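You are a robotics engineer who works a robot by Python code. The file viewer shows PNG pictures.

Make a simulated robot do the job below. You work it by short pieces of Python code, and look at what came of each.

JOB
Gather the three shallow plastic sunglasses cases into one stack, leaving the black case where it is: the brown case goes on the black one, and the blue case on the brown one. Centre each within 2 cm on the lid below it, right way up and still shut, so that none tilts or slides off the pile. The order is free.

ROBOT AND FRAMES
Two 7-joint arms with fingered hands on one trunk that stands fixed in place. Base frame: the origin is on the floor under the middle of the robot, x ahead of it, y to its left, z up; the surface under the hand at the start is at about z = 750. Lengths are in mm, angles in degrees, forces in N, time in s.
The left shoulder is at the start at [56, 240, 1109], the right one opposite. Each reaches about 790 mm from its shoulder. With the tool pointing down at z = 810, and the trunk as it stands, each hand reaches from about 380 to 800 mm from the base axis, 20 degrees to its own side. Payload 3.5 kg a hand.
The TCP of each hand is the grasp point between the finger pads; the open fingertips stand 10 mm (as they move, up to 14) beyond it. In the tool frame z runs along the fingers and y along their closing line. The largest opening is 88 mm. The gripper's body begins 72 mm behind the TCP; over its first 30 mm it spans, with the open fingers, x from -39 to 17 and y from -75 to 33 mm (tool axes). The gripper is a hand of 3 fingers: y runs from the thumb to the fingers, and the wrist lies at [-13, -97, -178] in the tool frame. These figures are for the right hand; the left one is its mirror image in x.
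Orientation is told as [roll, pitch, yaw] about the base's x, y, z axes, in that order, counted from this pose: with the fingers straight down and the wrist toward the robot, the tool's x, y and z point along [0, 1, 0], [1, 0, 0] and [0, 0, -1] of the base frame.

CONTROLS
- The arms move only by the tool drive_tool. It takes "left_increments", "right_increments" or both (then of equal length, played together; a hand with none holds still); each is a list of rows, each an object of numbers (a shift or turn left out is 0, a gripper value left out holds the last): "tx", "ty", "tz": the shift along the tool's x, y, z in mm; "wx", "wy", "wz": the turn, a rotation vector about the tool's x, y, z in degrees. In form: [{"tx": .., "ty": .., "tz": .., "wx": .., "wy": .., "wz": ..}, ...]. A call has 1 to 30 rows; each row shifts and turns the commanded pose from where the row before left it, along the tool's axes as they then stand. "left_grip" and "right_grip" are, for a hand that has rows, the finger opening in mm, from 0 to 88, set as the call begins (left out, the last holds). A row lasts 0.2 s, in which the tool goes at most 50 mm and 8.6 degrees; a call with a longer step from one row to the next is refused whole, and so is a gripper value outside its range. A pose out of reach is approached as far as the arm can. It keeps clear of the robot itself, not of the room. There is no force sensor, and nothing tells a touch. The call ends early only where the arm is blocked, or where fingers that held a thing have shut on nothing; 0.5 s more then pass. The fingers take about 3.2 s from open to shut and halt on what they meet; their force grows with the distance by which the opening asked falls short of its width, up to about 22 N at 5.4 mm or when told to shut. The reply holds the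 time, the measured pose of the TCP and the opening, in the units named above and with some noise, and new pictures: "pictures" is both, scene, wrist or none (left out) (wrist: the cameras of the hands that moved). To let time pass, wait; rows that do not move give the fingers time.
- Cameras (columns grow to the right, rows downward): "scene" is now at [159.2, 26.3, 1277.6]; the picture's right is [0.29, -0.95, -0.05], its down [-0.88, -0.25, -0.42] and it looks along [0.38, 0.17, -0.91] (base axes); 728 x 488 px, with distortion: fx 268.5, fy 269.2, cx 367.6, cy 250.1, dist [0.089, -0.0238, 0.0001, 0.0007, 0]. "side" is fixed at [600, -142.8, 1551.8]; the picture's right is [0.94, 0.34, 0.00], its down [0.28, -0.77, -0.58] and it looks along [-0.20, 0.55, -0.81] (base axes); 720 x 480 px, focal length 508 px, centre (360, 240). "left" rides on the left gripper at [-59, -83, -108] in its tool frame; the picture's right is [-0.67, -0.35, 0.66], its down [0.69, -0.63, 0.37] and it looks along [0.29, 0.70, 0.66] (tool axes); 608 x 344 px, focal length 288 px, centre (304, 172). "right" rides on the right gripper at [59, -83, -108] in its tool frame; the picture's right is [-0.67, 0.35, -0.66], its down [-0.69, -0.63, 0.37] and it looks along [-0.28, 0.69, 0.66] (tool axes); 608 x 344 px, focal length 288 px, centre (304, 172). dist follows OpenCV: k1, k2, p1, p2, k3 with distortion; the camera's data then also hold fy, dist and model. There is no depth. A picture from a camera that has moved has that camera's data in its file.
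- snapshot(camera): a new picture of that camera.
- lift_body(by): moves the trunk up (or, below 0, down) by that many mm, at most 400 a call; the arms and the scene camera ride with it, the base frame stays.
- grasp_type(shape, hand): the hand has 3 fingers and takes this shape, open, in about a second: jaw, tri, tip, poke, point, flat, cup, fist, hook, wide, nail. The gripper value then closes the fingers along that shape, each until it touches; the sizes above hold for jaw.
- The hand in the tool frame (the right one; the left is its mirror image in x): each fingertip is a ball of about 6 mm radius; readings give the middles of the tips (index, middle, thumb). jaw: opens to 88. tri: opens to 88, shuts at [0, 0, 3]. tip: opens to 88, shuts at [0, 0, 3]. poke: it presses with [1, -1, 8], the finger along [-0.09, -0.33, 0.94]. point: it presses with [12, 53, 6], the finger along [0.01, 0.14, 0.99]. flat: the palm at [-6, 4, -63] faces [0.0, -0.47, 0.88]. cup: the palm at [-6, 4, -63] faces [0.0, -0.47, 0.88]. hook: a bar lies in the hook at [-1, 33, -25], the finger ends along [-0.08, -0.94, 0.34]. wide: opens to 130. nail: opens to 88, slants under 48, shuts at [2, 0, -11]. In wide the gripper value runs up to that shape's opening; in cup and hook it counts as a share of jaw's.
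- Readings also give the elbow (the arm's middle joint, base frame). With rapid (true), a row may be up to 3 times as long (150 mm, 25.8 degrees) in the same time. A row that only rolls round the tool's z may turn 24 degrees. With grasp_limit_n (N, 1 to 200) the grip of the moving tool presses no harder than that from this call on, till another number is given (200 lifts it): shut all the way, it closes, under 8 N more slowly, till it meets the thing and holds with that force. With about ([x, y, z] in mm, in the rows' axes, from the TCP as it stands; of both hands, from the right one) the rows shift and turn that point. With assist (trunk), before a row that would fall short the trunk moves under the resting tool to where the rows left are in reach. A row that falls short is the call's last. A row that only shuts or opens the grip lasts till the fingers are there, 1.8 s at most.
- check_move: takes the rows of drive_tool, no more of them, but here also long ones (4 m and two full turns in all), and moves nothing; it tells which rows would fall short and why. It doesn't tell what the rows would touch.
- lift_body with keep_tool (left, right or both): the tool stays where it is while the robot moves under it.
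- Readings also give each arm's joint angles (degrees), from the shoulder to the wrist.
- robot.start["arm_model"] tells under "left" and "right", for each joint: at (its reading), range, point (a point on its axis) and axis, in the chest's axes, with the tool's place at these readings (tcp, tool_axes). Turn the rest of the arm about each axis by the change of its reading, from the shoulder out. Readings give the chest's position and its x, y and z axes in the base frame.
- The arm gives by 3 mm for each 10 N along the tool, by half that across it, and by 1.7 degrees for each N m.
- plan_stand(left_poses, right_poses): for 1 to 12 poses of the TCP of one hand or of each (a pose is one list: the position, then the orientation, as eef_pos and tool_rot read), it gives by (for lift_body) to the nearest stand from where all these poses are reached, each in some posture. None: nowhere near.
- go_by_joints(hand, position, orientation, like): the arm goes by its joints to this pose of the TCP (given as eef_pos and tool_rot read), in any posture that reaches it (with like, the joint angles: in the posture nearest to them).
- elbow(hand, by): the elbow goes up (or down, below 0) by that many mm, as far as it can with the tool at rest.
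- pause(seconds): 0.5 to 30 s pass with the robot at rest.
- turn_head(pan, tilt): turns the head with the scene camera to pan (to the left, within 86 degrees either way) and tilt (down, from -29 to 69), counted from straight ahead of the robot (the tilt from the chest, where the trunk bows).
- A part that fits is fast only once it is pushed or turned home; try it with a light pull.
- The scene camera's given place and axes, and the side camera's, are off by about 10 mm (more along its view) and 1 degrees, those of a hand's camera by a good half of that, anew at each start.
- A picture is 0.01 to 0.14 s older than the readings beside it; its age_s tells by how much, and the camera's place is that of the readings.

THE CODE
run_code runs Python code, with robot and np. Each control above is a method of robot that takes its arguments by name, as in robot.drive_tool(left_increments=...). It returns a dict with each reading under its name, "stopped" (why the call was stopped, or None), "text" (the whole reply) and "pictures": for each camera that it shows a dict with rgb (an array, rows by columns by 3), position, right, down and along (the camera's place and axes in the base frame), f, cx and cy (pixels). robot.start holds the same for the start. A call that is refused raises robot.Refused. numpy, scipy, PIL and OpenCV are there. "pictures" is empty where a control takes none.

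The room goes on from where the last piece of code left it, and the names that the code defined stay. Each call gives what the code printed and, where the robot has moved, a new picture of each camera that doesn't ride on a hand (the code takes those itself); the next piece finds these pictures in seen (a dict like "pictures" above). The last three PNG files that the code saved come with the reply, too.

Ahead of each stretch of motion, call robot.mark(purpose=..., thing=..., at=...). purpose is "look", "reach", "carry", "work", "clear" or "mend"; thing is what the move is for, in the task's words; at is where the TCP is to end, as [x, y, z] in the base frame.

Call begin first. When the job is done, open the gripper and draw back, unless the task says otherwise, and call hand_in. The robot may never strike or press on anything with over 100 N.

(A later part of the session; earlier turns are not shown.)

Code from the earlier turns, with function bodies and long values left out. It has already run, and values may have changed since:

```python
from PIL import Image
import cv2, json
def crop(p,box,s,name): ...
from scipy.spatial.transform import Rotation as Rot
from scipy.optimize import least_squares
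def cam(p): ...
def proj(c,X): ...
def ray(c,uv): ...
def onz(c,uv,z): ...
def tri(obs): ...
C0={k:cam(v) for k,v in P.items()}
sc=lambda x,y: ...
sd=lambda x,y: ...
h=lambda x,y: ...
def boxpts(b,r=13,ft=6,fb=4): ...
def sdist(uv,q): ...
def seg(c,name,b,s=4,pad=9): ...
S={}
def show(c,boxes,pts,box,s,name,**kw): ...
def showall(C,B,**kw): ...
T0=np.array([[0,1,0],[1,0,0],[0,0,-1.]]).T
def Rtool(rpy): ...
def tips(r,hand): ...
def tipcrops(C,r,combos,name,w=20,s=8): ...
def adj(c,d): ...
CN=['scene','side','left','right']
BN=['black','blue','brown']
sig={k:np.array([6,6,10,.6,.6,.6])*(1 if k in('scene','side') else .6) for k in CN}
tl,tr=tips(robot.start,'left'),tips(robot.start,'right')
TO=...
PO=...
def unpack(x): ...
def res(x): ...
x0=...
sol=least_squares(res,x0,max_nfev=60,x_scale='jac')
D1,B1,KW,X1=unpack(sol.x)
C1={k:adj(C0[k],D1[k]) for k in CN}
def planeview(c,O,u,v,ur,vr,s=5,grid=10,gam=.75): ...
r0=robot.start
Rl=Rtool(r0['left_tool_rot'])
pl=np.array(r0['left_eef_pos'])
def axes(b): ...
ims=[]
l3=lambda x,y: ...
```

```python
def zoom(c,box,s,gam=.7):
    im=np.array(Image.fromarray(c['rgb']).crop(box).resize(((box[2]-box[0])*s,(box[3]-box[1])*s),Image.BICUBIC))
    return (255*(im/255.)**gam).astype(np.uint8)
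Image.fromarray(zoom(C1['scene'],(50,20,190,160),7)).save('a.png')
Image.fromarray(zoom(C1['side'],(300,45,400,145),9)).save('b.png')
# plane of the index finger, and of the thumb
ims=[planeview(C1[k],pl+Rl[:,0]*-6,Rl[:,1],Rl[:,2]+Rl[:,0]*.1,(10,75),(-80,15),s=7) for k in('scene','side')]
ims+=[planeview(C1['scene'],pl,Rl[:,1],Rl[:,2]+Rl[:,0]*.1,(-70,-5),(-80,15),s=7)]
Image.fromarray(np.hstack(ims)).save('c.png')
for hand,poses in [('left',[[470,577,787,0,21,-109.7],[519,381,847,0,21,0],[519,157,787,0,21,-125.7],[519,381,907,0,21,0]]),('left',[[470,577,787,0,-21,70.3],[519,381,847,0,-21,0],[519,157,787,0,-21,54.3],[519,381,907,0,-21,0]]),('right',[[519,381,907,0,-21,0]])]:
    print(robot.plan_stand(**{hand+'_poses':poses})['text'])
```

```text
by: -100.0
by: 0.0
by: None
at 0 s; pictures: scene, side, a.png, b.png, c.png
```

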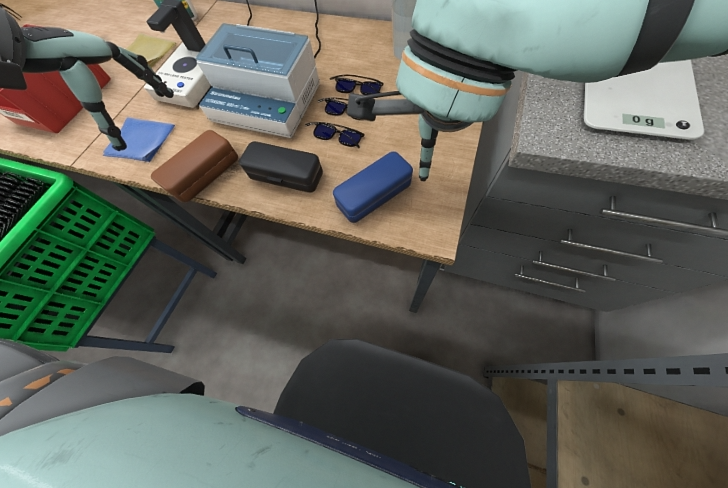

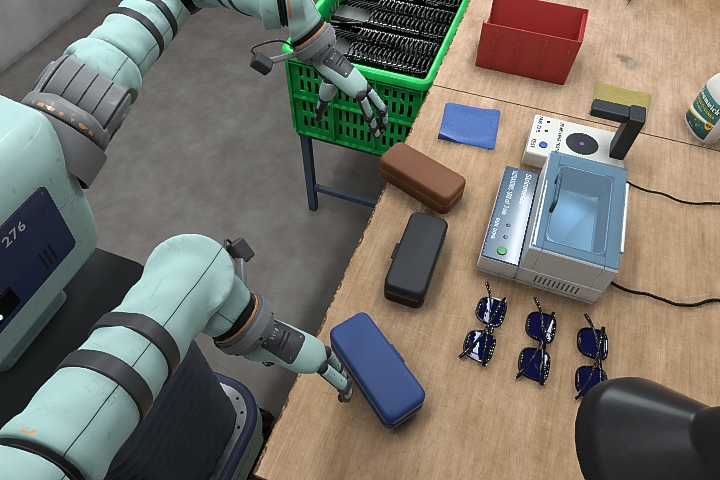

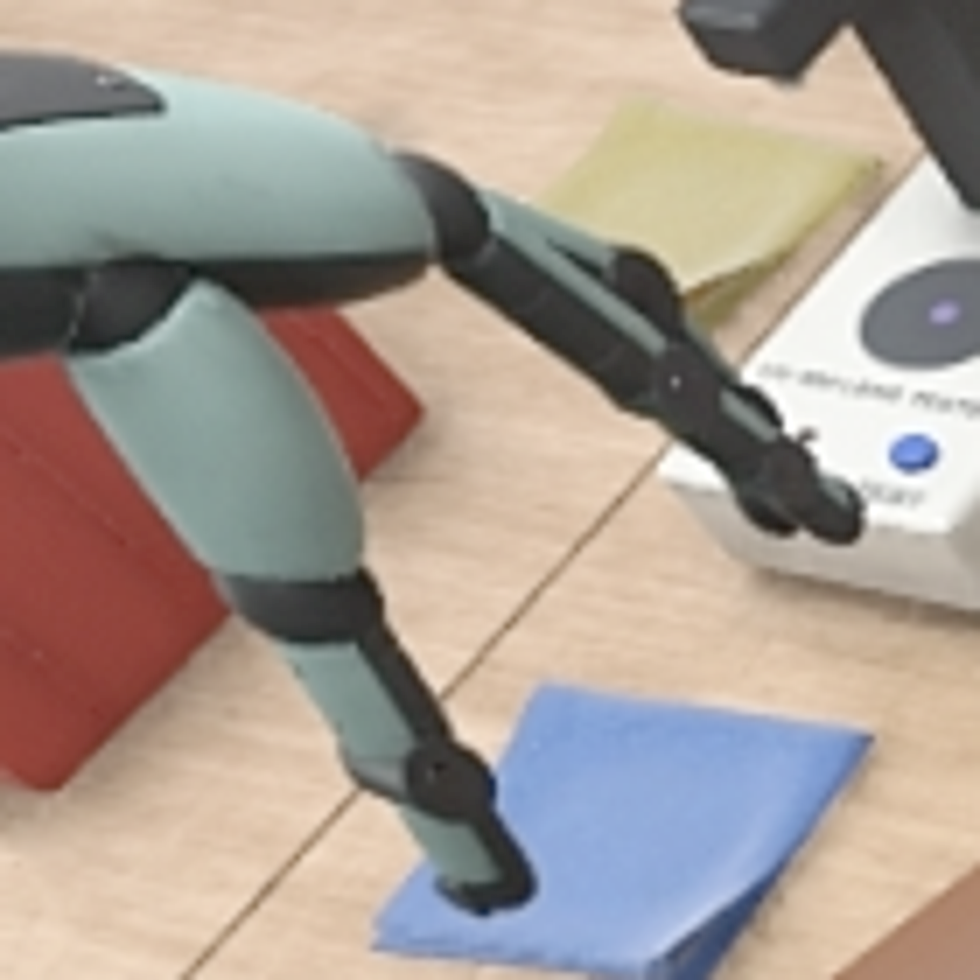

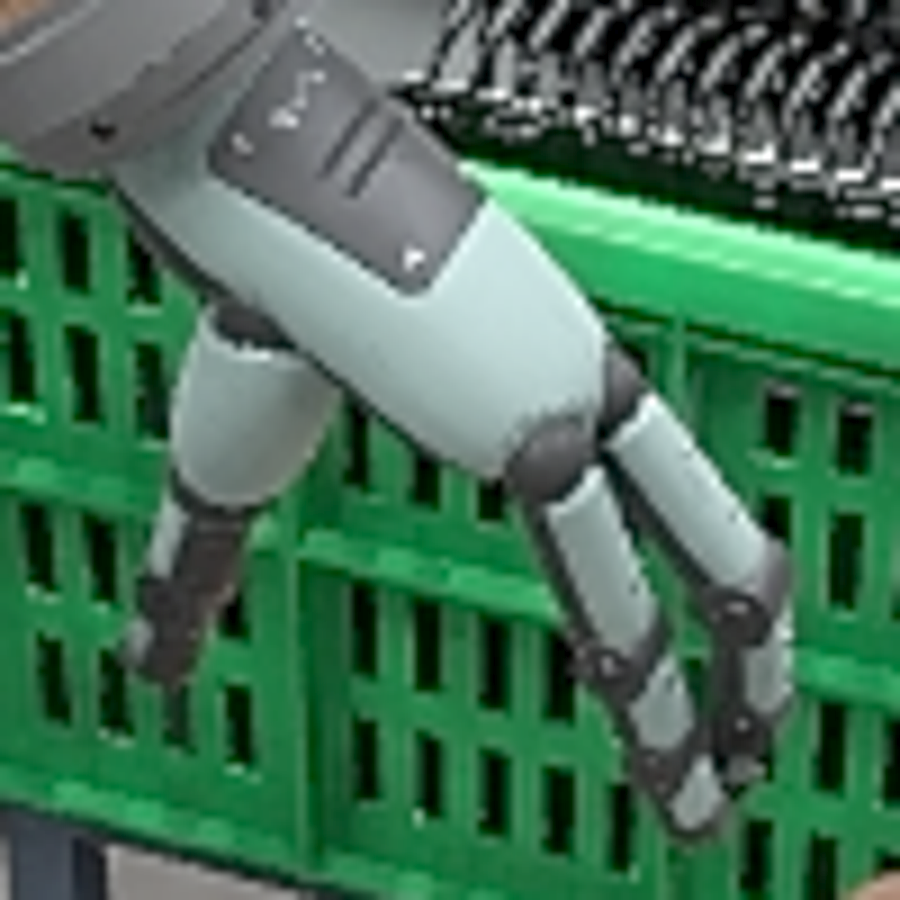

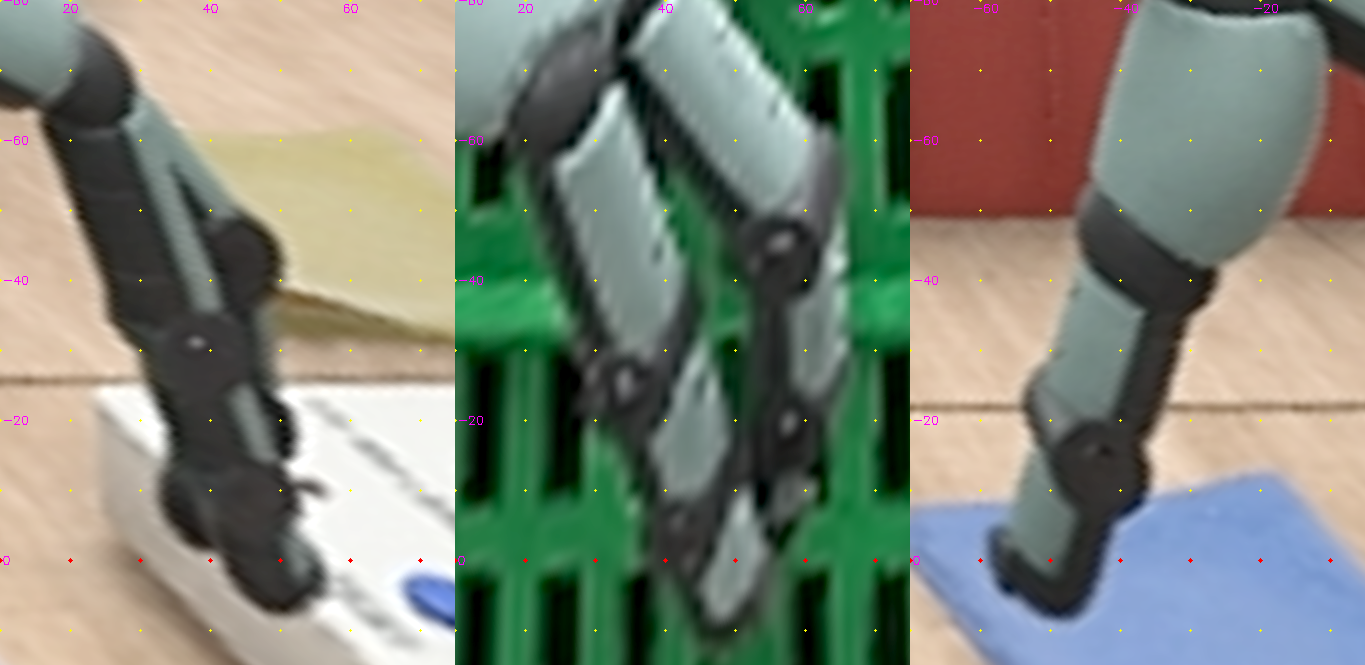

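```python
zs=lambda x,y:(50+(x+.5)/7-.5,20+(y+.5)/7-.5); zd=lambda x,y:(300+(x+.5)/9-.5,45+(y+.5)/9-.5)
for n,ob in dict(tmcp=[('scene',zs(300,605)),('side',zd(213,500)),('left',h(525,545))],tip_=[('scene',zs(415,765)),('side',zd(180,595)),('left',h(643,610))],ttip=[('scene',zs(488,875)),('side',zd(158,655)),('left',h(700,655))],
  imcp=[('scene',zs(440,215)),('side',zd(550,465)),('left',h(405,268))],ipip=[('scene',zs(668,378)),('side',zd(625,655)),('left',h(495,298))],itip=[('scene',zs(832,512)),('side',zd(700,808)),('left',h(565,325))],
  mpip=[('scene',zs(640,290)),('side',zd(748,590))],mtip=[('scene',zs(768,502)),('side',zd(738,775)),('left',h(540,358))]).items():
    X,e=tri([(C1[c],np.array(uv)) for c,uv in ob]); print(n,Rl.T@(X-pl),e)
def rows_from(p,R,poses):
    out=[]
    for q,Q in poses:
        t=R.T@(np.array(q)-p); w=Rot.from_matrix(R.T@Q).as_rotvec(degrees=True)
        out.append(dict(zip(('tx','ty','tz','wx','wy','wz'),map(float,np.r_[t,w])))); p,R=np.array(q,float),Q
    return out
PP=lambda a:(np.array(a[:3],float),Rtool(a[3:]))
def chk(ws,hand='left',start=None):
    p,R=start or (pl,Rl)
    r=robot.check_move(**{hand+'_increments':rows_from(p,R,[PP(w) for w in ws])}); print(r['text']); return r
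print('A'); chk([[470,577,880,0,-19,70.3],[470,577,787,0,-19,70.3],[470,577,880,0,-19,70.3],[519,381,880,0,-19,0],[519,381,847,0,-19,0],[519,381,920,0,-19,0],[519,157,900,0,-19,54.3],[519,157,787,0,-19,54.3],[519,157,940,0,-19,54.3],[519,381,940,0,-19,0],[519,381,907,0,-19,0]])
print('B'); chk([[470,577,880,0,14,-109.7],[470,577,787,0,14,-109.7],[470,577,880,0,14,-109.7],[519,381,880,0,14,0],[519,381,847,0,14,0]])
print('B2'); chk([[519,381,920,0,-19,0],[519,157,880,0,14,-125.7],[519,157,787,0,14,-125.7],[519,157,940,0,14,-125.7],[519,381,940,0,14,0],[519,381,907,0,14,0]])
```

```text
tmcp [ -4.5 -36.3 -41.5] [array([3.4, 0.7]), array([ 0.4, -3.3]), array([8.4, 0.4])]
tip_ [ -2.9 -44.5 -16.2] [array([2.5, 1.4]), array([ 0.3, -2.2]), array([ 2.8, -1.5])]
ttip [  0.4 -50.7   2.4] [array([0.9, 1. ]), array([ 0.6, -1.6]), array([ 3.3, -2.2])]
imcp [ -9.6  24.  -64.1] [array([2.1, 1.9]), array([-0.1, -0.5]), array([-3.5, -1. ])]
ipip [ -8.5  37.9 -31.3] [array([0.4, 0.4]), array([ 0.5, -1.5]), array([ 3.5, -0.6])]
itip [-4.9 50.3  2.2] [array([ 0.4, -0.2]), array([ 0.2, -0.7]), array([1.4, 0.5])]
mpip [  5.   53.4 -35.5] [array([-0.4, -0.2]), array([0. , 0.3])]
mtip [10.6 51.8  5. ] [array([2.1, 0.6]), array([ 0.1, -1.8]), array([1.2, 0.6])]
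A
left hand would fall short: row 7, 8, 9, 10, 11 (row 7: the arm would meet the other arm; short by 37.0 mm and 9.0 degrees; another posture of the arm reaches the last pose; with assist the robot looks for a place from which the rows are in reach)
left fingertips at the last pose, as now bent (base frame): [[565.0, 375.0, 922.0], [566.0, 389.0, 921.0], [471.0, 380.0, 890.0]]
B
every row is in reach
left fingertips at the last pose, as now bent (base frame): [[565.0, 375.0, 834.0], [566.0, 389.0, 832.0], [469.0, 380.0, 858.0]]
B2
every row is in reach
left fingertips at the last pose, as now bent (base frame): [[565.0, 375.0, 894.0], [566.0, 389.0, 893.0], [469.0, 380.0, 919.0]]
at 0 s; pictures: scene, side
```

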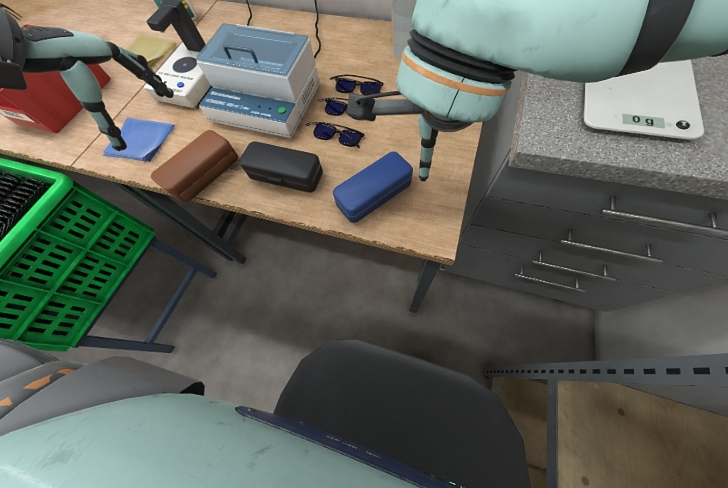

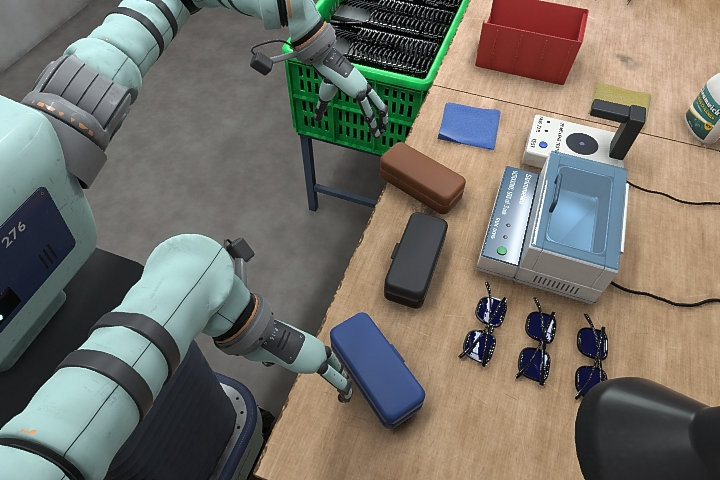

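```python
from scipy.interpolate import PchipInterpolator
CMD={'left':np.r_[pl,r0['left_tool_rot']],'right':np.r_[r0['right_eef_pos'],r0['right_tool_rot']]}
def path(ws,vmax=38,wmax=7,nmin=3,smooth=0):
    ws=np.array(ws,float); d=np.diff(ws,axis=0)
    cost=lambda d:np.maximum(np.linalg.norm(d[:,:3],axis=1)/vmax,np.linalg.norm(d[:,3:],axis=1)/wmax)
    for _ in range(smooth):
        if len(ws)<3: break
        o=[ws[0]]
        for i in range(len(ws)-1):
            if i>0:o.append(.75*ws[i]+.25*ws[i+1])
            if i<len(ws)-2:o.append(.25*ws[i]+.75*ws[i+1])
        ws=np.array(o+[ws[-1]])
    s=np.r_[0,np.cumsum(cost(np.diff(ws,axis=0)))]
    n=nmin
    while True:
        k=np.arange(n); v=np.minimum(1,np.minimum(k+1,n-k)/3)
        if v.sum()>=s[-1]:break
        n+=1
    t=np.cumsum(v)/v.sum()*s[-1]
    return np.array([np.interp(t,s,ws[:,j]) for j in range(6)]).T
def mkrows(hand,pts): return rows_from(*PP(CMD[hand]),[PP(w) for w in pts])
def go(ws,hand='left',grip=None,pictures='both',extra={},**kw):
    pts=path([CMD[hand]]+list(ws),**kw); a={hand+'_increments':mkrows(hand,pts),'pictures':pictures,**extra}
    if grip is not None:a[hand+'_grip']=grip
    r=robot.drive_tool(**a); CMD[hand]=pts[-1].copy(); rep(r,hand); return r
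def rep(r,hand='left'):
    print(r['stopped'],r['time_s'],*[r[hand+k] for k in('_eef_pos','_tool_rot','_grip_width','_fingertips','_joint angles','_elbow')],r['chest position'])
print('crate',tri([(C1['scene'],np.array((68,178.))),(C1['side'],np.array((428,84.)))]))
pre=[470.5,577.2,862,0,-17,70.3]
print(robot.check_move(left_increments=mkrows('left',path([CMD['left'],pre])))['text'])
robot.mark(purpose='reach',thing='brown case',at=[470.5,577.2,787])
r=robot.grasp_type(shape='wide',hand='left'); rep(r)
r1=go([[462,563,930,0,-15,62],pre],grip=100,smooth=3)
print(r1['pictures'].keys())
crop(r1['pictures']['left'],(0,0,608,344),2,'a.png')
```

```text
crate (array([383.5, 959.8, 717.3]), [array([-1.6, -0.4]), array([0. , 1.1])])
every row is in reach
left fingertips at the last pose, as now bent (base frame): [[490.0, 619.0, 875.0], [478.0, 625.0, 875.0], [454.0, 531.0, 847.0]]
None 0.9 [373.2, 419.0, 1025.4] [-0.1, 0.1, 0.0] 126.7 [[-5.7, 69.7, -11.1], [9.5, 68.8, -9.6], [0.5, -70.3, -11.3]] [-30.9, 85.0, 60.6, 129.1, 110.9, -87.4, 55.2] [21.2, 537.5, 1117.6] [28.9, 2.0, 1110.6]
None 4.8 [470.7, 576.2, 863.1] [0.1, -17.0, 70.3] 99.9 [[-5.1, 55.7, -1.2], [8.9, 56.0, -0.1], [-0.2, -56.5, -2.0]] [-55.4, 137.6, 22.8, 99.1, 69.9, -68.5, 154.5] [222.0, 457.0, 1228.0] [28.8, 1.9, 1111.6]
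dict_keys(['scene', 'left'])
at 5 s; pictures: scene, side, a.png
```

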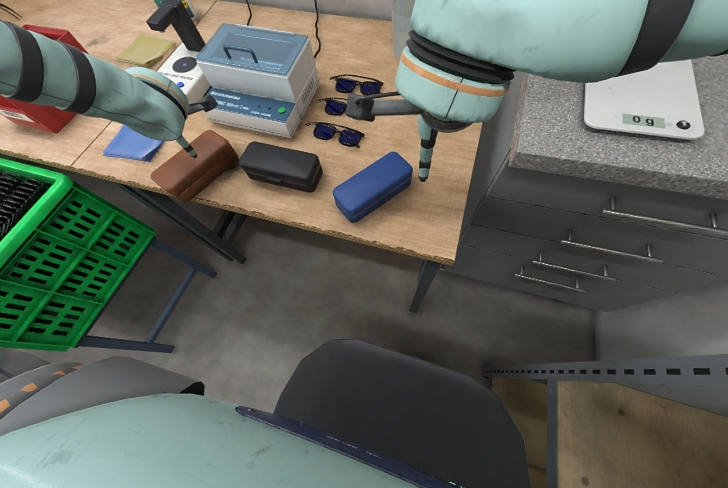

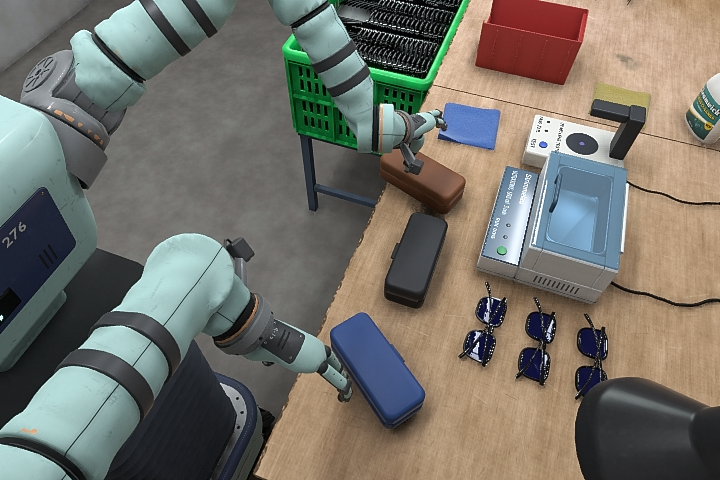

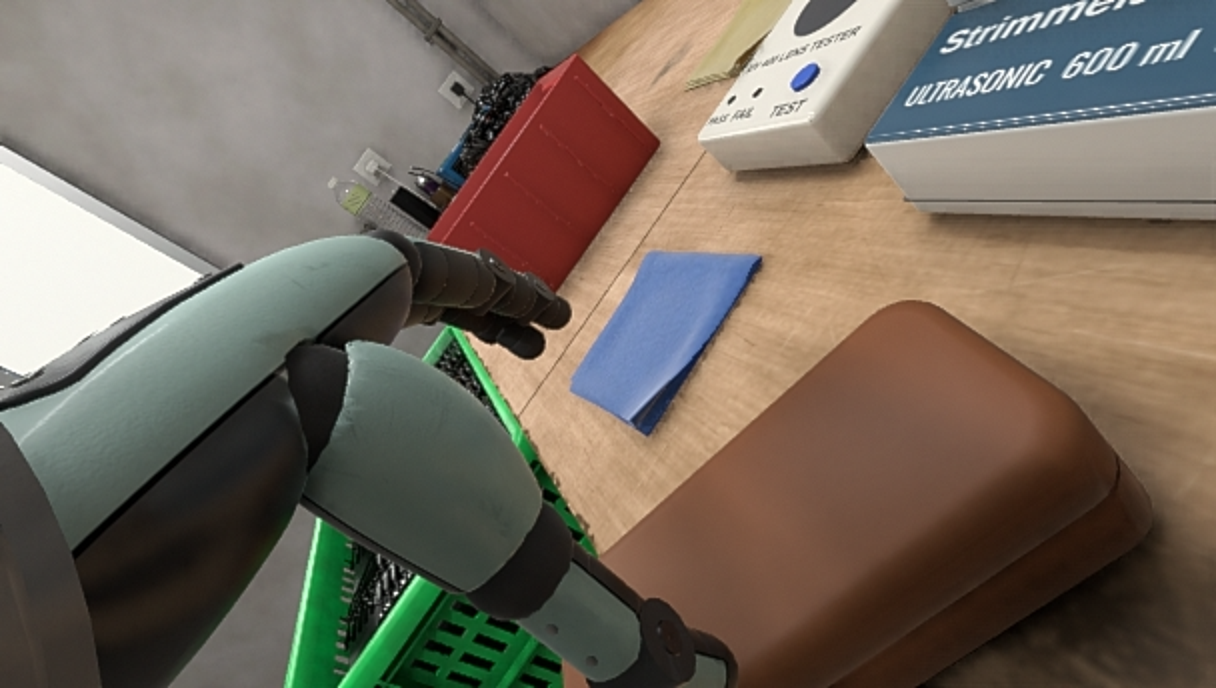

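```python
CX=dict(C0); CX['left1']=cam(r1['pictures']['left']); base=lambda k:k.rstrip('0123456789')
cl=adj(CX['left1'],D1['left'])
show(cl,[B1['brown']],[],(250,100,608,344),3,'a.png',**KW)
S['left1','brown']=np.array([(606,550),(640,522),(680,488),(720,453),(760,418),(800,382),(840,346),(870,319),(890,305),(912,300),(935,305),(970,328),(1010,355),(1050,383),(1075,403),(1100,435),(1130,474),(1148,498),(1153,518),(1147,538),(1120,558),(1080,584),(1020,622),(960,660),(930,680)])/2-.25
PO2=PO+[[('side',(543,144.3)),('left1',np.array(h(805,77))-.25),('scene',(180.3,84.3))],
 [('left1',np.array(h(762,256))-.25),('side',np.array(sd(738,118))-.4),('scene',np.array(sc(179,59))-.4)]]
TO2=TO+[('scene',tips(r1,'left')[2],(193.5,154),2)]
def res2(x):
    D,B,kw,X=unpack(x); C={k:adj(CX[k],D[base(k)]) for k in CX}
    o=[D[k]/sig[k] for k in CN]+[[(x[24]-750)/3],(x[31:34]-x[37:40])/.5,(x[31:34]-x[43:46])/.5]
    bp={n:boxpts(B[n],**kw) for n in BN}
    for (cn,n),q in S.items():
        d=sdist(proj(C[cn],bp[n]),q); o.append(np.sign(d)*np.sqrt(np.log1p((d/(1 if cn[-1].isdigit() else .5))**2))*.6)
    for cn,Xt,uv,s in TO2: o.append((proj(C[cn],Xt)[0]-uv)/s)
    for Xi,ob in zip(X,PO2):
        for cn,uv in ob:o.append((proj(C[cn],Xi)[0]-uv)/.8)
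    return np.concatenate(o)
sol2=least_squares(res2,np.r_[sol.x,640,740,790,550,740,755],max_nfev=60,x_scale='jac')
D2,B2,KW2,X2=unpack(sol2.x); C2={k:adj(CX[k],D2[base(k)]) for k in CX}
print(sol2.cost,D2,KW2,X2)
for n in BN: print(n,np.array(B2[n]))
show(C2['left1'],[B2['brown']],[S['left1','brown']],(250,100,608,344),3,'b.png',**KW2)
Image.fromarray(zoom(cam(seen['side']),(360,85,480,215),7)).save('c.png')
```

```text
128.88365007344544 {'scene': array([-1.3, -4.7,  3.5,  0.6,  0.2, -0.4]), 'side': array([ 1.9,  1.9,  1.7, -0.5,  0.2,  0.7]), 'left': array([ 0.4, -0.5, -3. ,  0.1, -0.5, -0.4]), 'right': array([ 3.1, -0.4, -2. ,  0.8,  0.4, -0.5])} {'r': np.float64(14.566407687621771), 'ft': np.float64(9.048057658898461), 'fb': np.float64(13.422491760851983)} [[658.7 430.3 811.4]
 [628.5 411.  760.6]
 [689.  742.  797.8]
 [594.3 738.7 753.8]]
black [518.9 379.4  90.2 172.6  72.2 750.1 811. ]
blue [518.7 156.  -35.7 173.   72.6 750.1 811.3]
brown [470.1 574.5 -19.9 172.3  72.4 750.1 811.2]
at 5 s; pictures: a.png, b.png, c.png
```

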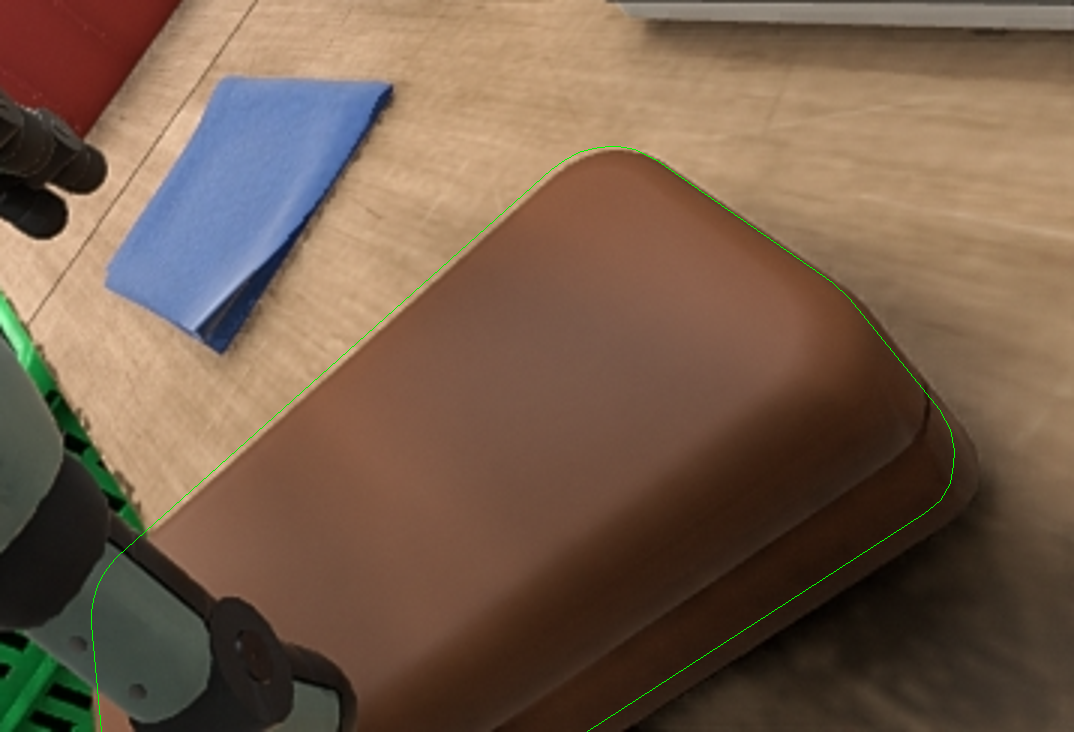

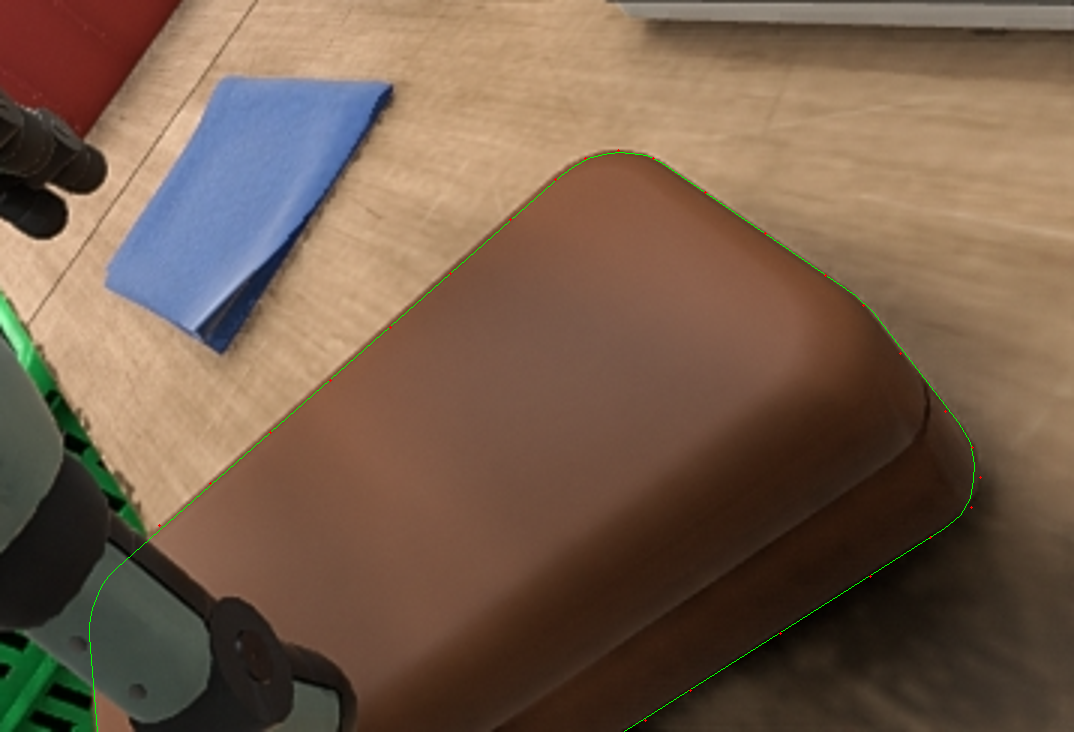

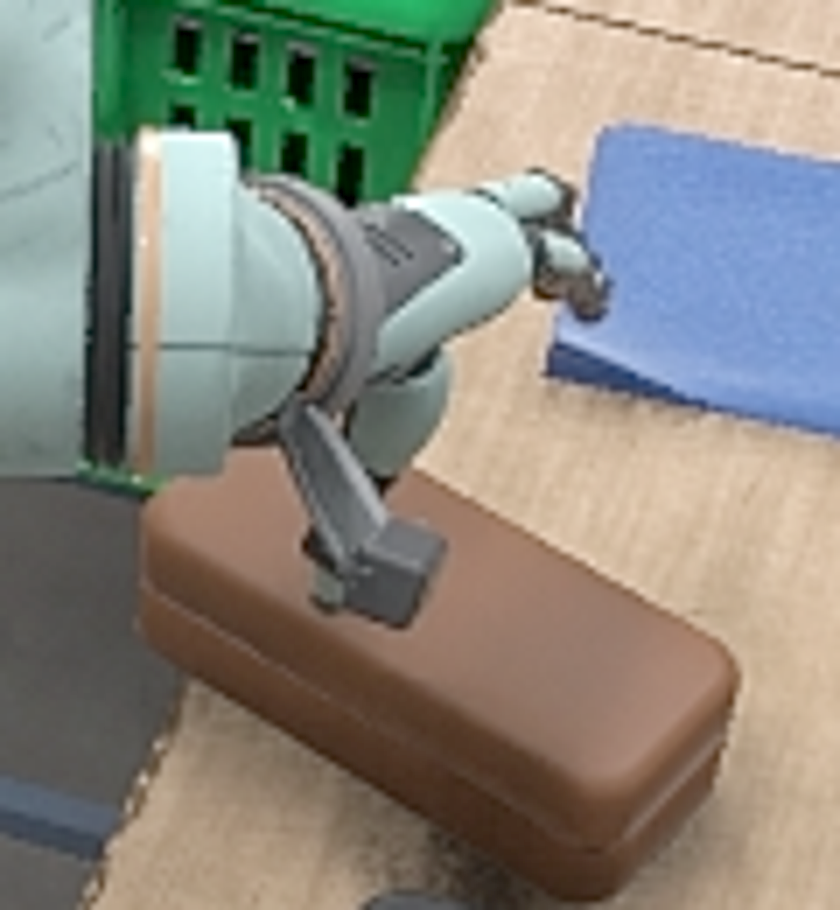

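```python
g=[470.5,576.8,787,0,-17,70.2]
print(robot.check_move(left_increments=mkrows('left',path([CMD['left'],g],vmax=20)))['text'])
robot.mark(purpose='reach',thing='brown case',at=g[:3])
r2=go([g],vmax=20)
def grip(w,n=1,hand='left',**kw):
    r=robot.drive_tool(**{hand+'_increments':[{}]*n,hand+'_grip':w,'pictures':'both'},**kw); rep(r,hand); return r
show(adj(cam(r2['pictures']['left']),D2['left']),[B2['brown']],[],(0,0,608,344),2,'a.png',**KW2)
if r2['stopped'] is None and np.linalg.norm(np.array(r2['left_eef_pos'])-g[:3])<3:
    r3=grip(60,grasp_limit_n=14)
    show(adj(cam(r3['pictures']['left']),D2['left']),[B2['brown']],[],(0,0,608,344),2,'b.png',**KW2)
```

```text
left hand would fall short: row 5, 6 (row 5: joint 1, 2 at its end (1 is at the shoulder); short by 15.0 mm and 0.0 degrees; another posture of the arm reaches the last pose; with assist the robot looks for a place from which the rows are in reach)
left fingertips at the last pose, as now bent (base frame): [[492.0, 623.0, 805.0], [479.0, 629.0, 804.0], [451.0, 525.0, 773.0]]
None 6.2 [470.3, 575.1, 808.5] [0.0, -17.0, 70.3] 99.9 [[-5.1, 55.7, -1.2], [8.9, 56.0, -0.1], [-0.2, -56.5, -2.0]] [-65.9, 146.2, 21.5, 93.9, 65.8, -61.5, 163.7] [261.1, 435.7, 1201.8] [29.0, 1.7, 1111.4]
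at 6 s; pictures: scene, side, a.png
```

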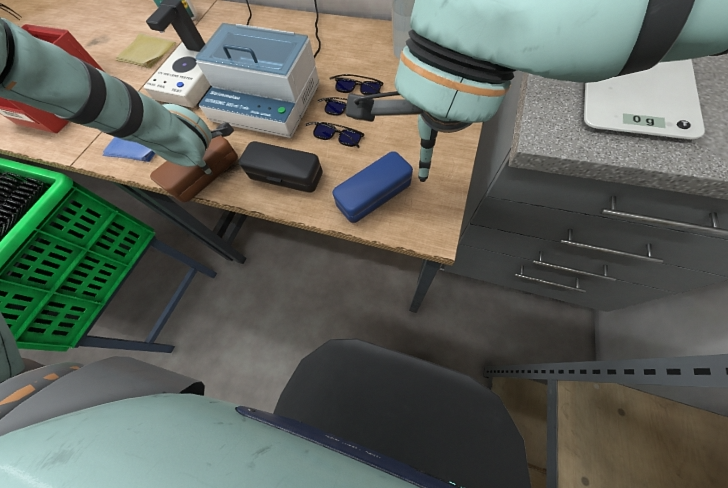

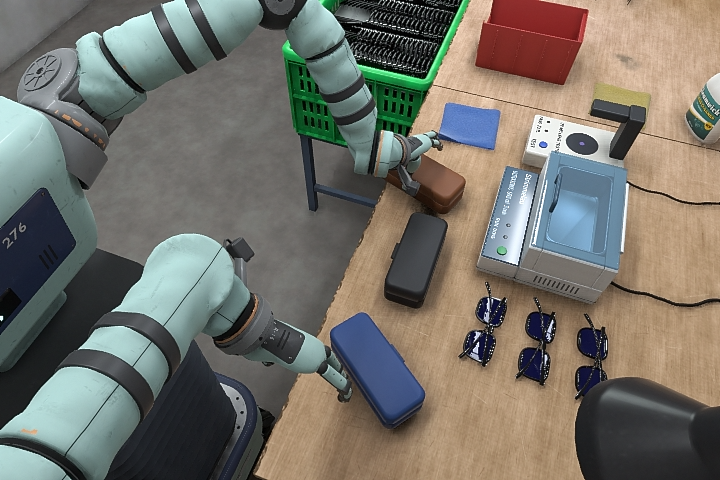

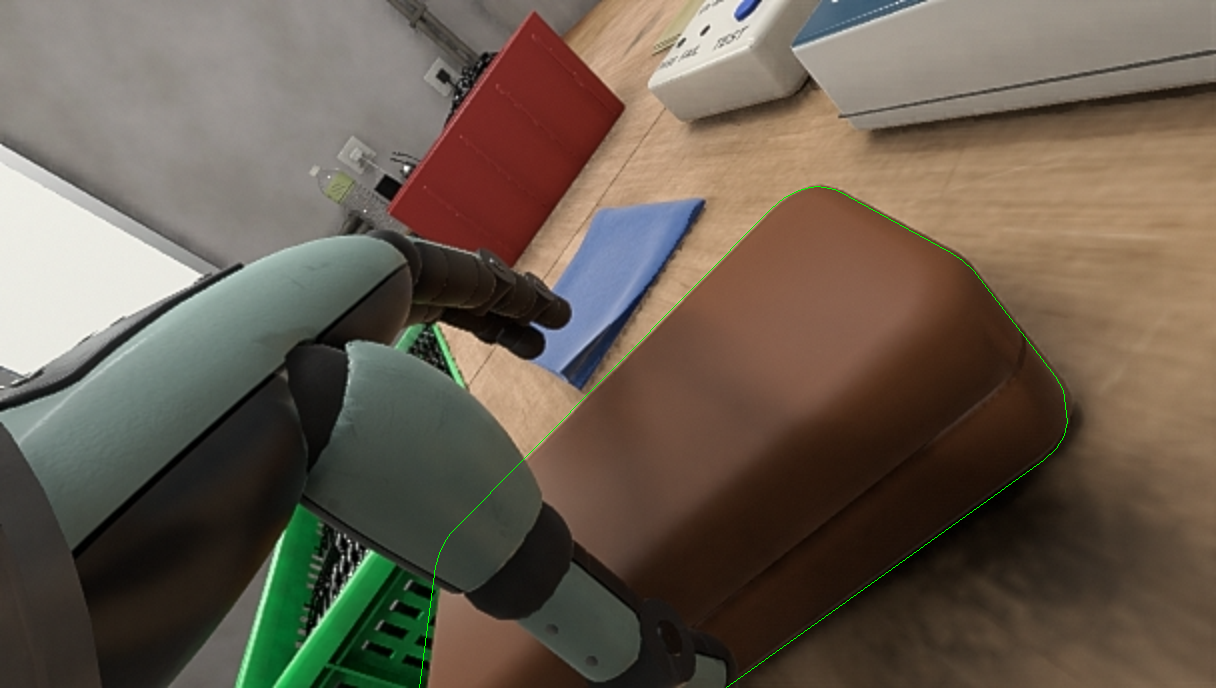

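```python
print(r2['text'])
AM=r0['arm_model']
def fk(q,hand='left',r=None,dz=0):
    m=AM[hand]; R=np.eye(3); t=np.zeros(3); pts=[]
    for i in range(7):
        a=np.array(m['axis'][i]);a=a/np.linalg.norm(a);p=np.array(m['point'][i])
        pts.append(R@p+t)
        Ri=Rot.from_rotvec(a*np.radians(q[i]-m['at'][i])).as_matrix()
        t=R@(p-Ri@p)+t; R=R@Ri
    A=np.array(r['chest axes']).T; c=np.array(r['chest position'])+[0,0,dz]
    return A@(R@np.array(m['tcp'])+t)+c, A@R@np.array(m['tool_axes']).T, np.array(pts)@A.T+c
p,R,pts=fk(r2['left_joint angles'],r=r2); print(p,Rot.from_matrix(R@T0.T).as_euler('xyz',degrees=True),pts)
lo,hi=np.array(AM['left']['range']).T
def ik(w,q0,r,dz=0,reg=.02):
    P_,Q=PP(w)
    def f(q):
        p,R,_=fk(q,r=r,dz=dz); return np.r_[p-P_,3*Rot.from_matrix(Q.T@R).as_rotvec(degrees=True),reg*(q-q0)]
    s=least_squares(f,np.clip(q0,lo+.1,hi-.1),bounds=(lo,hi)); return s.x,np.linalg.norm(s.fun[:6])
for dz in(0,-25,-50,-80):
    q,e=ik(g,np.array(r2['left_joint angles']),r2,dz); print(dz,q,round(e,1),fk(q,r=r2,dz=dz)[2][3])
```

```text
time_s: 6.2
left_eef_pos: [470.3, 575.1, 808.5]
left_tool_rot: [0.0, -17.0, 70.3]
left_grip_width: 99.9
left_shape: wide
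left_fingertips: [[-5.1, 55.7, -1.2], [8.9, 56.0, -0.1], [-0.2, -56.5, -2.0]]
left_joint angles: [-65.9, 146.2, 21.5, 93.9, 65.8, -61.5, 163.7]
left_elbow: [261.1, 435.7, 1201.8]
left hand out of reach, approached as far as the arm can: row 4 (row 4: joint 1, 2 at its end (1 is at the shoulder); short by 4.0 mm and 0.0 degrees)
right_eef_pos: [465.2, 43.6, 973.1]
right_tool_rot: [0.0, 0.1, 0.0]
right_grip_width: 87.7
right_shape: jaw
right_fingertips: [[5.0, 49.0, 1.5], [-9.4, 49.8, 3.3], [0.0, -50.2, 1.1]]
right_joint angles: [120.0, 34.0, -90.8, 110.6, -138.5, 94.7, -101.7]
right_elbow: [372.5, -245.5, 1236.1]
left joints allow a turn about the tool's z of: [70.0, 0.0]
trunk travel left (down, up): [-190.0, 265.0]
chest position: [29.0, 1.7, 1111.4]
chest axes: [[0.9821, -0.0002, -0.1882], [0.0, 1.0, -0.0014], [0.1882, 0.0013, 0.9821]]
head pan, tilt: [17.5, 55.1]
[466.8 574.8 814.2] [ -0.  -17.2  70.3] [[  65.3  172.8 1105.3]
 [  49.5  236.7 1119.8]
 [ 108.4  296.9 1152.3]
 [ 260.2  437.3 1203. ]
 [ 320.2  452.  1129.7]
 [ 405.9  442.5  955.5]
 [ 420.9  484.5  923.3]]
0 [-66.  147.   18.1  93.6  61.5 -54.  165. ] 19.2 [ 262.1  435.6 1202.1]
-25 [-66.  147.   20.7  92.8  65.9 -59.5 163. ] 1.3 [ 262.9  434.6 1177.5]
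-50 [-61.  143.8  20.4  95.4  67.8 -62.2 159.4] 0.0 [ 249.1  442.4 1167. ]
-80 [-53.8 140.3  18.7  98.3  70.4 -64.8 154.8] 0.0 [ 231.1  450.4 1153.8]
at 6 s; pictures: none, as the robot has not moved
```

```python
cur=np.r_[r2['left_eef_pos'],r2['left_tool_rot']]
def sim(ws,r,dz,start):
    q=np.array(r['left_joint angles']); a=np.array(start,float)
    for w in ws:
        w=np.array(w,float); em=0
        for t in np.linspace(0,1,9)[1:]:
            q,e=ik(a+(w-a)*t,q,r,dz); em=max(em,e)
        pts=fk(q,r=r,dz=dz)[2]; print(w,q,round(em,1),'elbow',pts[3],'wrist',pts[5]); a=w
seq=[g,[470,577,870,0,-17,70.3],[519,381,870,0,-17,0],[519,381,847,0,-17,0],[519,381,920,0,-17,0]]
for dz in(-50,-100):
    print(dz,'A'); sim(seq+[[519,157,900,0,-17,54.3],[519,157,787,0,-17,54.3],[519,157,940,0,-17,54.3],[519,381,940,0,-17,0],[519,381,907,0,-17,0]],r2,dz,cur)
print('B'); sim(seq+[[519,157,900,0,14,-125.7],[519,157,787,0,14,-125.7],[519,157,940,0,14,-125.7],[519,381,940,0,14,0],[519,381,907,0,14,0]],r2,-50,cur)
```

```text
-50 A
[470.5 576.8 787.    0.  -17.   70.2] [-61.  143.8  20.4  95.4  67.8 -62.3 159.4] 0.0 elbow [ 249.   442.6 1166.9] wrist [409.6 445.  928.7]
[470.  577.  870.    0.  -17.   70.3] [-40.2 134.5  15.2 102.   75.8 -70.5 146.3] 0.0 elbow [ 197.1  463.8 1204.5] wrist [ 409.3  445.1 1011.7]
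[519. 381. 870.   0. -17.   0.] [-38.6 126.9  22.3 116.2  22.8 -28.9 118.1] 0.0 elbow [ 170.8  485.3 1192.6] wrist [ 374.4  393.7 1011.7]
[519. 381. 847.   0. -17.   0.] [-48.4 127.9  28.5 114.6  15.5 -30.4 125.2] 0.0 elbow [ 182.   484.8 1181.7] wrist [374.4 393.7 988.7]
[519. 381. 920.   0. -17.   0.] [-15.5 130.    4.8 118.6  35.4 -24.  108.7] 0.0 elbow [ 152.8  472.7 1226.7] wrist [ 374.4  393.7 1061.7]
[519.  157.  900.    0.  -17.   54.3] [-66.  147.   79.7 121.7  89.6 -99.8 161.6] 86.8 elbow [ 270.6  415.9 1172.5] wrist [ 378.7  166.9 1078.6]
[519.  157.  787.    0.  -17.   54.3] [-66.  147.   63.  122.5  71.9 -77.  161.8] 121.9 elbow [ 270.6  419.9 1165.1] wrist [ 375.   205.6 1004.9]
[519.  157.  940.    0.  -17.   54.3] [ -66.   147.    85.9  120.6   95.7 -107.7  161.6] 114.5 elbow [ 270.1  414.8 1175.4] wrist [ 378.9  157.4 1108.7]
[519. 381. 940.   0. -17.   0.] [-66.  113.4  68.7 115.8  62.9 -39.7  74.7] 53.2 elbow [ 125.9  515.6 1158.8] wrist [ 374.4  393.7 1081.7]
[519. 381. 907.   0. -17.   0.] [-66.  115.7  62.2 115.7  51.  -35.9  84.3] 0.0 elbow [ 136.7  512.8 1157.6] wrist [ 374.4  393.7 1048.7]
-100 A
[470.5 576.8 787.    0.  -17.   70.2] [-49.  137.7  17.9  99.9  72.3 -67.1 151.5] 0.0 elbow [ 217.7  456.6 1142.2] wrist [409.6 445.  928.7]
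[470.  577.  870.    0.  -17.   70.3] [-27.4 128.9  13.1 103.7  81.5 -78.  138.2] 0.0 elbow [ 165.9  477.3 1160.9] wrist [ 409.3  445.1 1011.7]
[519. 381. 870.   0. -17.   0.] [-22.1 121.2  16.9 118.1  49.5 -30.4  91.2] 0.0 elbow [ 140.8  497.8 1142.8] wrist [ 374.4  393.7 1011.7]
[519. 381. 847.   0. -17.   0.] [-32.3 122.5  22.7 117.3  39.  -29.7 100.6] 0.0 elbow [ 151.6  495.7 1138.7] wrist [374.4 393.7 988.7]
[519. 381. 920.   0. -17.   0.] [ -0.8 119.3   5.3 118.5  71.  -34.9  73.5] 0.0 elbow [ 122.   501.6 1146.7] wrist [ 374.4  393.7 1061.7]
[519.  157.  900.    0.  -17.   54.3] [ -66.   147.    87.5  120.3   97.2 -109.6  161.6] 78.0 elbow [ 269.9  414.5 1126.1] wrist [ 378.8  155.5 1066.5]
[519.  157.  787.    0.  -17.   54.3] [-66.  147.   70.2 122.5  79.6 -87.  161.6] 103.7 elbow [ 270.8  418.  1118.2] wrist [377.2 186.8 985. ]
[519.  157.  940.    0.  -17.   54.3] [ -62.4  147.    90.   118.7  103.3 -114.5  160.9] 97.9 elbow [ 266.4  410.9 1138.6] wrist [ 378.   149.1 1099.9]
[519. 381. 940.   0. -17.   0.] [-66.  111.5  78.1 114.6  77.9 -46.7  64.8] 46.8 elbow [ 116.6  517.  1111.7] wrist [ 374.4  393.7 1081.7]
[519. 381. 907.   0. -17.   0.] [-66.  112.6  72.  115.6  68.4 -41.9  70.8] 0.0 elbow [ 121.8  516.4 1109.7] wrist [ 374.4  393.7 1048.7]
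B
[470.5 576.8 787.    0.  -17.   70.2] [-61.  143.8  20.4  95.4  67.8 -62.3 159.4] 0.0 elbow [ 249.   442.6 1166.9] wrist [409.6 445.  928.7]
[470.  577.  870.    0.  -17.   70.3] [-40.2 134.5  15.2 102.   75.8 -70.5 146.3] 0.0 elbow [ 197.1  463.8 1204.5] wrist [ 409.3  445.1 1011.7]
[519. 381. 870.   0. -17.   0.] [-38.6 126.9  22.3 116.2  22.8 -28.9 118.1] 0.0 elbow [ 170.8  485.3 1192.6] wrist [ 374.4  393.7 1011.7]
[519. 381. 847.   0. -17.   0.] [-48.4 127.9  28.5 114.6  15.5 -30.4 125.2] 0.0 elbow [ 182.   484.8 1181.7] wrist [374.4 393.7 988.7]
[519. 381. 920.   0. -17.   0.] [-15.5 130.    4.8 118.6  35.4 -24.  108.7] 0.0 elbow [ 152.8  472.7 1226.7] wrist [ 374.4  393.7 1061.7]
[ 519.   157.   900.     0.    14.  -125.7] [-66.  147.   76.2  94.7 -64.6  68.5  70.7] 57.3 elbow [ 270.7  416.6 1170.9] wrist [ 488.7  242.4 1102.6]
[ 519.   157.   787.     0.    14.  -125.7] [-66.  147.   60.2 102.6 -55.3  42.8  70.7] 89.1 elbow [ 270.4  420.7 1164. ] wrist [ 457.2  262.3 1013.9]
[ 519.   157.   940.     0.    14.  -125.7] [-66.  147.   82.2  91.8 -68.   77.3  70.1] 81.8 elbow [ 270.4  415.4 1173.7] wrist [ 494.4  239.1 1137.9]
[519. 381. 940.   0.  14.   0.] [-26.6 147.   13.4  91.4 -47.8  43.9 172. ] 32.5 elbow [ 210.3  407.8 1258.2] wrist [ 470.5  403.1 1136.6]
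[519. 381. 907.   0.  14.   0.] [-31.9 147.   14.6  91.9 -45.5  38.3 172. ] 10.1 elbow [ 221.5  410.4 1246.4] wrist [ 470.7  407.  1103.5]
at 6 s; pictures: none, as the robot has not moved
```

```python
for dz in(-40,):
  for nm,w,w2 in(('A',[519,157,787,0,-17,54.3],[519,381,907,0,-17,0]),('B',[519,157,787,0,14,-125.7],[519,381,907,0,14,0])):
    for q0 in([100,40,-80,100,100,-80,100],[130,50,-100,100,130,-90,130],[70,20,-70,100,100,-80,60],[100,40,-80,70,0,60,60],[100,40,-80,70,130,60,-60],[100,40,-80,70,-60,-60,100]):
        q,e=ik(w,np.array(q0,float),r2,dz); pts=fk(q,r=r2,dz=dz)[2]; print(nm,q,round(e,1),pts[3],pts[5])
        em=0
        for t in np.linspace(0,1,10):
            q,e=ik(np.array(w)*(1-t)+np.array(w2)*t,q,r2,dz); em=max(e,em)
        print('    ->',q,round(em,1))
```

```text
A [  40.5    8.1  -31.2  100.8   34.6 -160.5  144. ] 0.0 [245.5 240.8 814.9] [424.3  46.9 928.7]
    -> [ 15.1  76.    1.8 120.7  66.5 -68.1  59.3] 0.0
A [ 130.2   10.7 -147.    97.4  112.6  -71.1  172. ] 15.4 [ 352.8  131.7 1196.4] [441.7  43.6 937.8]
    -> [ 55.  104.6 -57.2 123.   51.6 -40.7  82.1] 17.9
A [  37.8    2.9  -26.5  100.7   17.5 -149.   128.8] 0.0 [229.5 218.7 805.9] [424.3  46.9 928.7]
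    -> [ 17.8  58.8  10.6 120.9  68.8 -84.3  51.2] 0.0
A [  30.   -23.    -5.8  100.1  -34.4 -108.8   86.9] 0.0 [168.9 105.9 811.1] [424.3  46.9 928.7]
    -> [  36.8   13.4   36.6  122.1   63.7 -124.4   27.1] 0.0
A [  87.2   37.   -91.6  102.3  164.   147.5 -100.4] 0.0 [ 377.3  310.7 1032.5] [424.3  46.9 928.7]
    -> [  21.1   49.8    1.7  129.2  164.    99.8 -172. ] 54.0
A [  30.8  -17.9   -9.9  100.2  -26.4 -115.9   92.7] 0.0 [178.3 127.7 804.3] [424.3  46.9 928.7]
    -> [  32.4   20.3   31.4  121.8   66.  -119.    32.2] 0.0
B [  66.6   43.   -48.5   80.9  126.5 -111.5  -43.9] 0.0 [335.5 370.8 968.4] [559. 191. 983.]
    -> [ 59.8  86.7 -42.7 101.6 106.8 -86.6  57.1] 0.0
B [  72.3   46.9  -59.3   81.2  129.4 -101.8  -49.1] 0.0 [342.  378.6 997.8] [559.  190.9 983. ]
    -> [ 71.9  90.4 -59.4 102.2 107.8 -78.8  55. ] 0.0
B [  64.1   40.6  -43.3   80.8  125.4 -116.7  -41.3] 0.0 [332.2 364.9 954.1] [559. 191. 983.]
    -> [ 54.4  83.7 -34.3 101.3 106.1 -91.6  58.4] 0.0
B [ 113.1   44.1 -128.8   81.   -42.1   59.7   58. ] 0.0 [ 370.   315.2 1160.1] [559.1 191.  983. ]
    -> [ 135.2   80.7 -147.    91.8  -64.1   47.7  172. ] 28.6
B [ 104.1   49.1 -112.5   81.3  154.9  -66.8  -77.2] 0.0 [ 365.7  346.9 1127.4] [559. 191. 983.]
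    -> [ 138.6   83.1 -147.   101.3  117.4  -45.2   41.2] 0.0
B [ 106.8   48.  -117.1   81.2  -56.5   64.5   64.4] 0.0 [ 367.1  339.1 1137.2] [559. 191. 983.]
    -> [ 135.2   80.7 -147.    91.8  -64.1   47.7  172. ] 28.6
at 6 s; pictures: none, as the robot has not moved
```

```python
def go(ws,hand='left',grip=None,pictures='both',extra={},**kw):
    pts=path([CMD[hand]]+list(ws),**kw); rows={hand+'_increments':mkrows(hand,pts)}
    t=robot.check_move(**rows)['text']
    if not t.startswith('every row'): raise RuntimeError(t)
    a={**rows,'pictures':pictures,**extra}
    if grip is not None:a[hand+'_grip']=grip
    r=robot.drive_tool(**a); CMD[hand]=pts[-1].copy(); rep(r,hand)
    if 'out of reach' in r['text'] or r['stopped']: print(r['text'])
    return r
def sync(r,hand='left'): CMD[hand]=np.r_[r[hand+'_eef_pos'],r[hand+'_tool_rot']].astype(float)
robot.mark(purpose='reach',thing='brown case',at=g[:3])
r=robot.lift_body(by=-45,keep_tool='left'); rep(r); print(r['chest axes'],r['right_eef_pos']); sync(r); sync(r,'right')
g=[470.6,576.2,787.5,0,-17,70.2]
if np.linalg.norm(CMD['left'][:2]-g[:2])<6:
    r2=go([g],vmax=15)
    show(adj(cam(r2['pictures']['left']),D2['left']),[B2['brown']],[],(0,0,608,344),2,'a.png',**KW2)
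```

```text
None 7.6 [469.3, 577.9, 811.3] [0.0, -17.0, 70.3] 99.9 [[-5.1, 55.7, -1.2], [8.9, 56.0, -0.1], [-0.2, -56.5, -2.0]] [-46.0, 134.5, 16.3, 104.4, 67.4, -69.8, 157.7] [229.1, 466.7, 1183.5] [49.0, 1.2, 1061.2]
[[0.9675, -0.0004, -0.2527], [0.0, 1.0, -0.0016], [0.2527, 0.0016, 0.9675]] [466.0, 44.5, 929.1]
None 8.9 [471.1, 574.6, 786.4] [0.0, -17.0, 70.3] 99.9 [[-5.1, 55.7, -1.2], [8.9, 56.0, -0.1], [-0.2, -56.5, -2.0]] [-54.8, 136.2, 21.9, 101.9, 65.3, -69.4, 161.0] [245.0, 463.0, 1166.9] [49.3, 1.2, 1061.5]
at 9 s; pictures: scene, side, a.png
```

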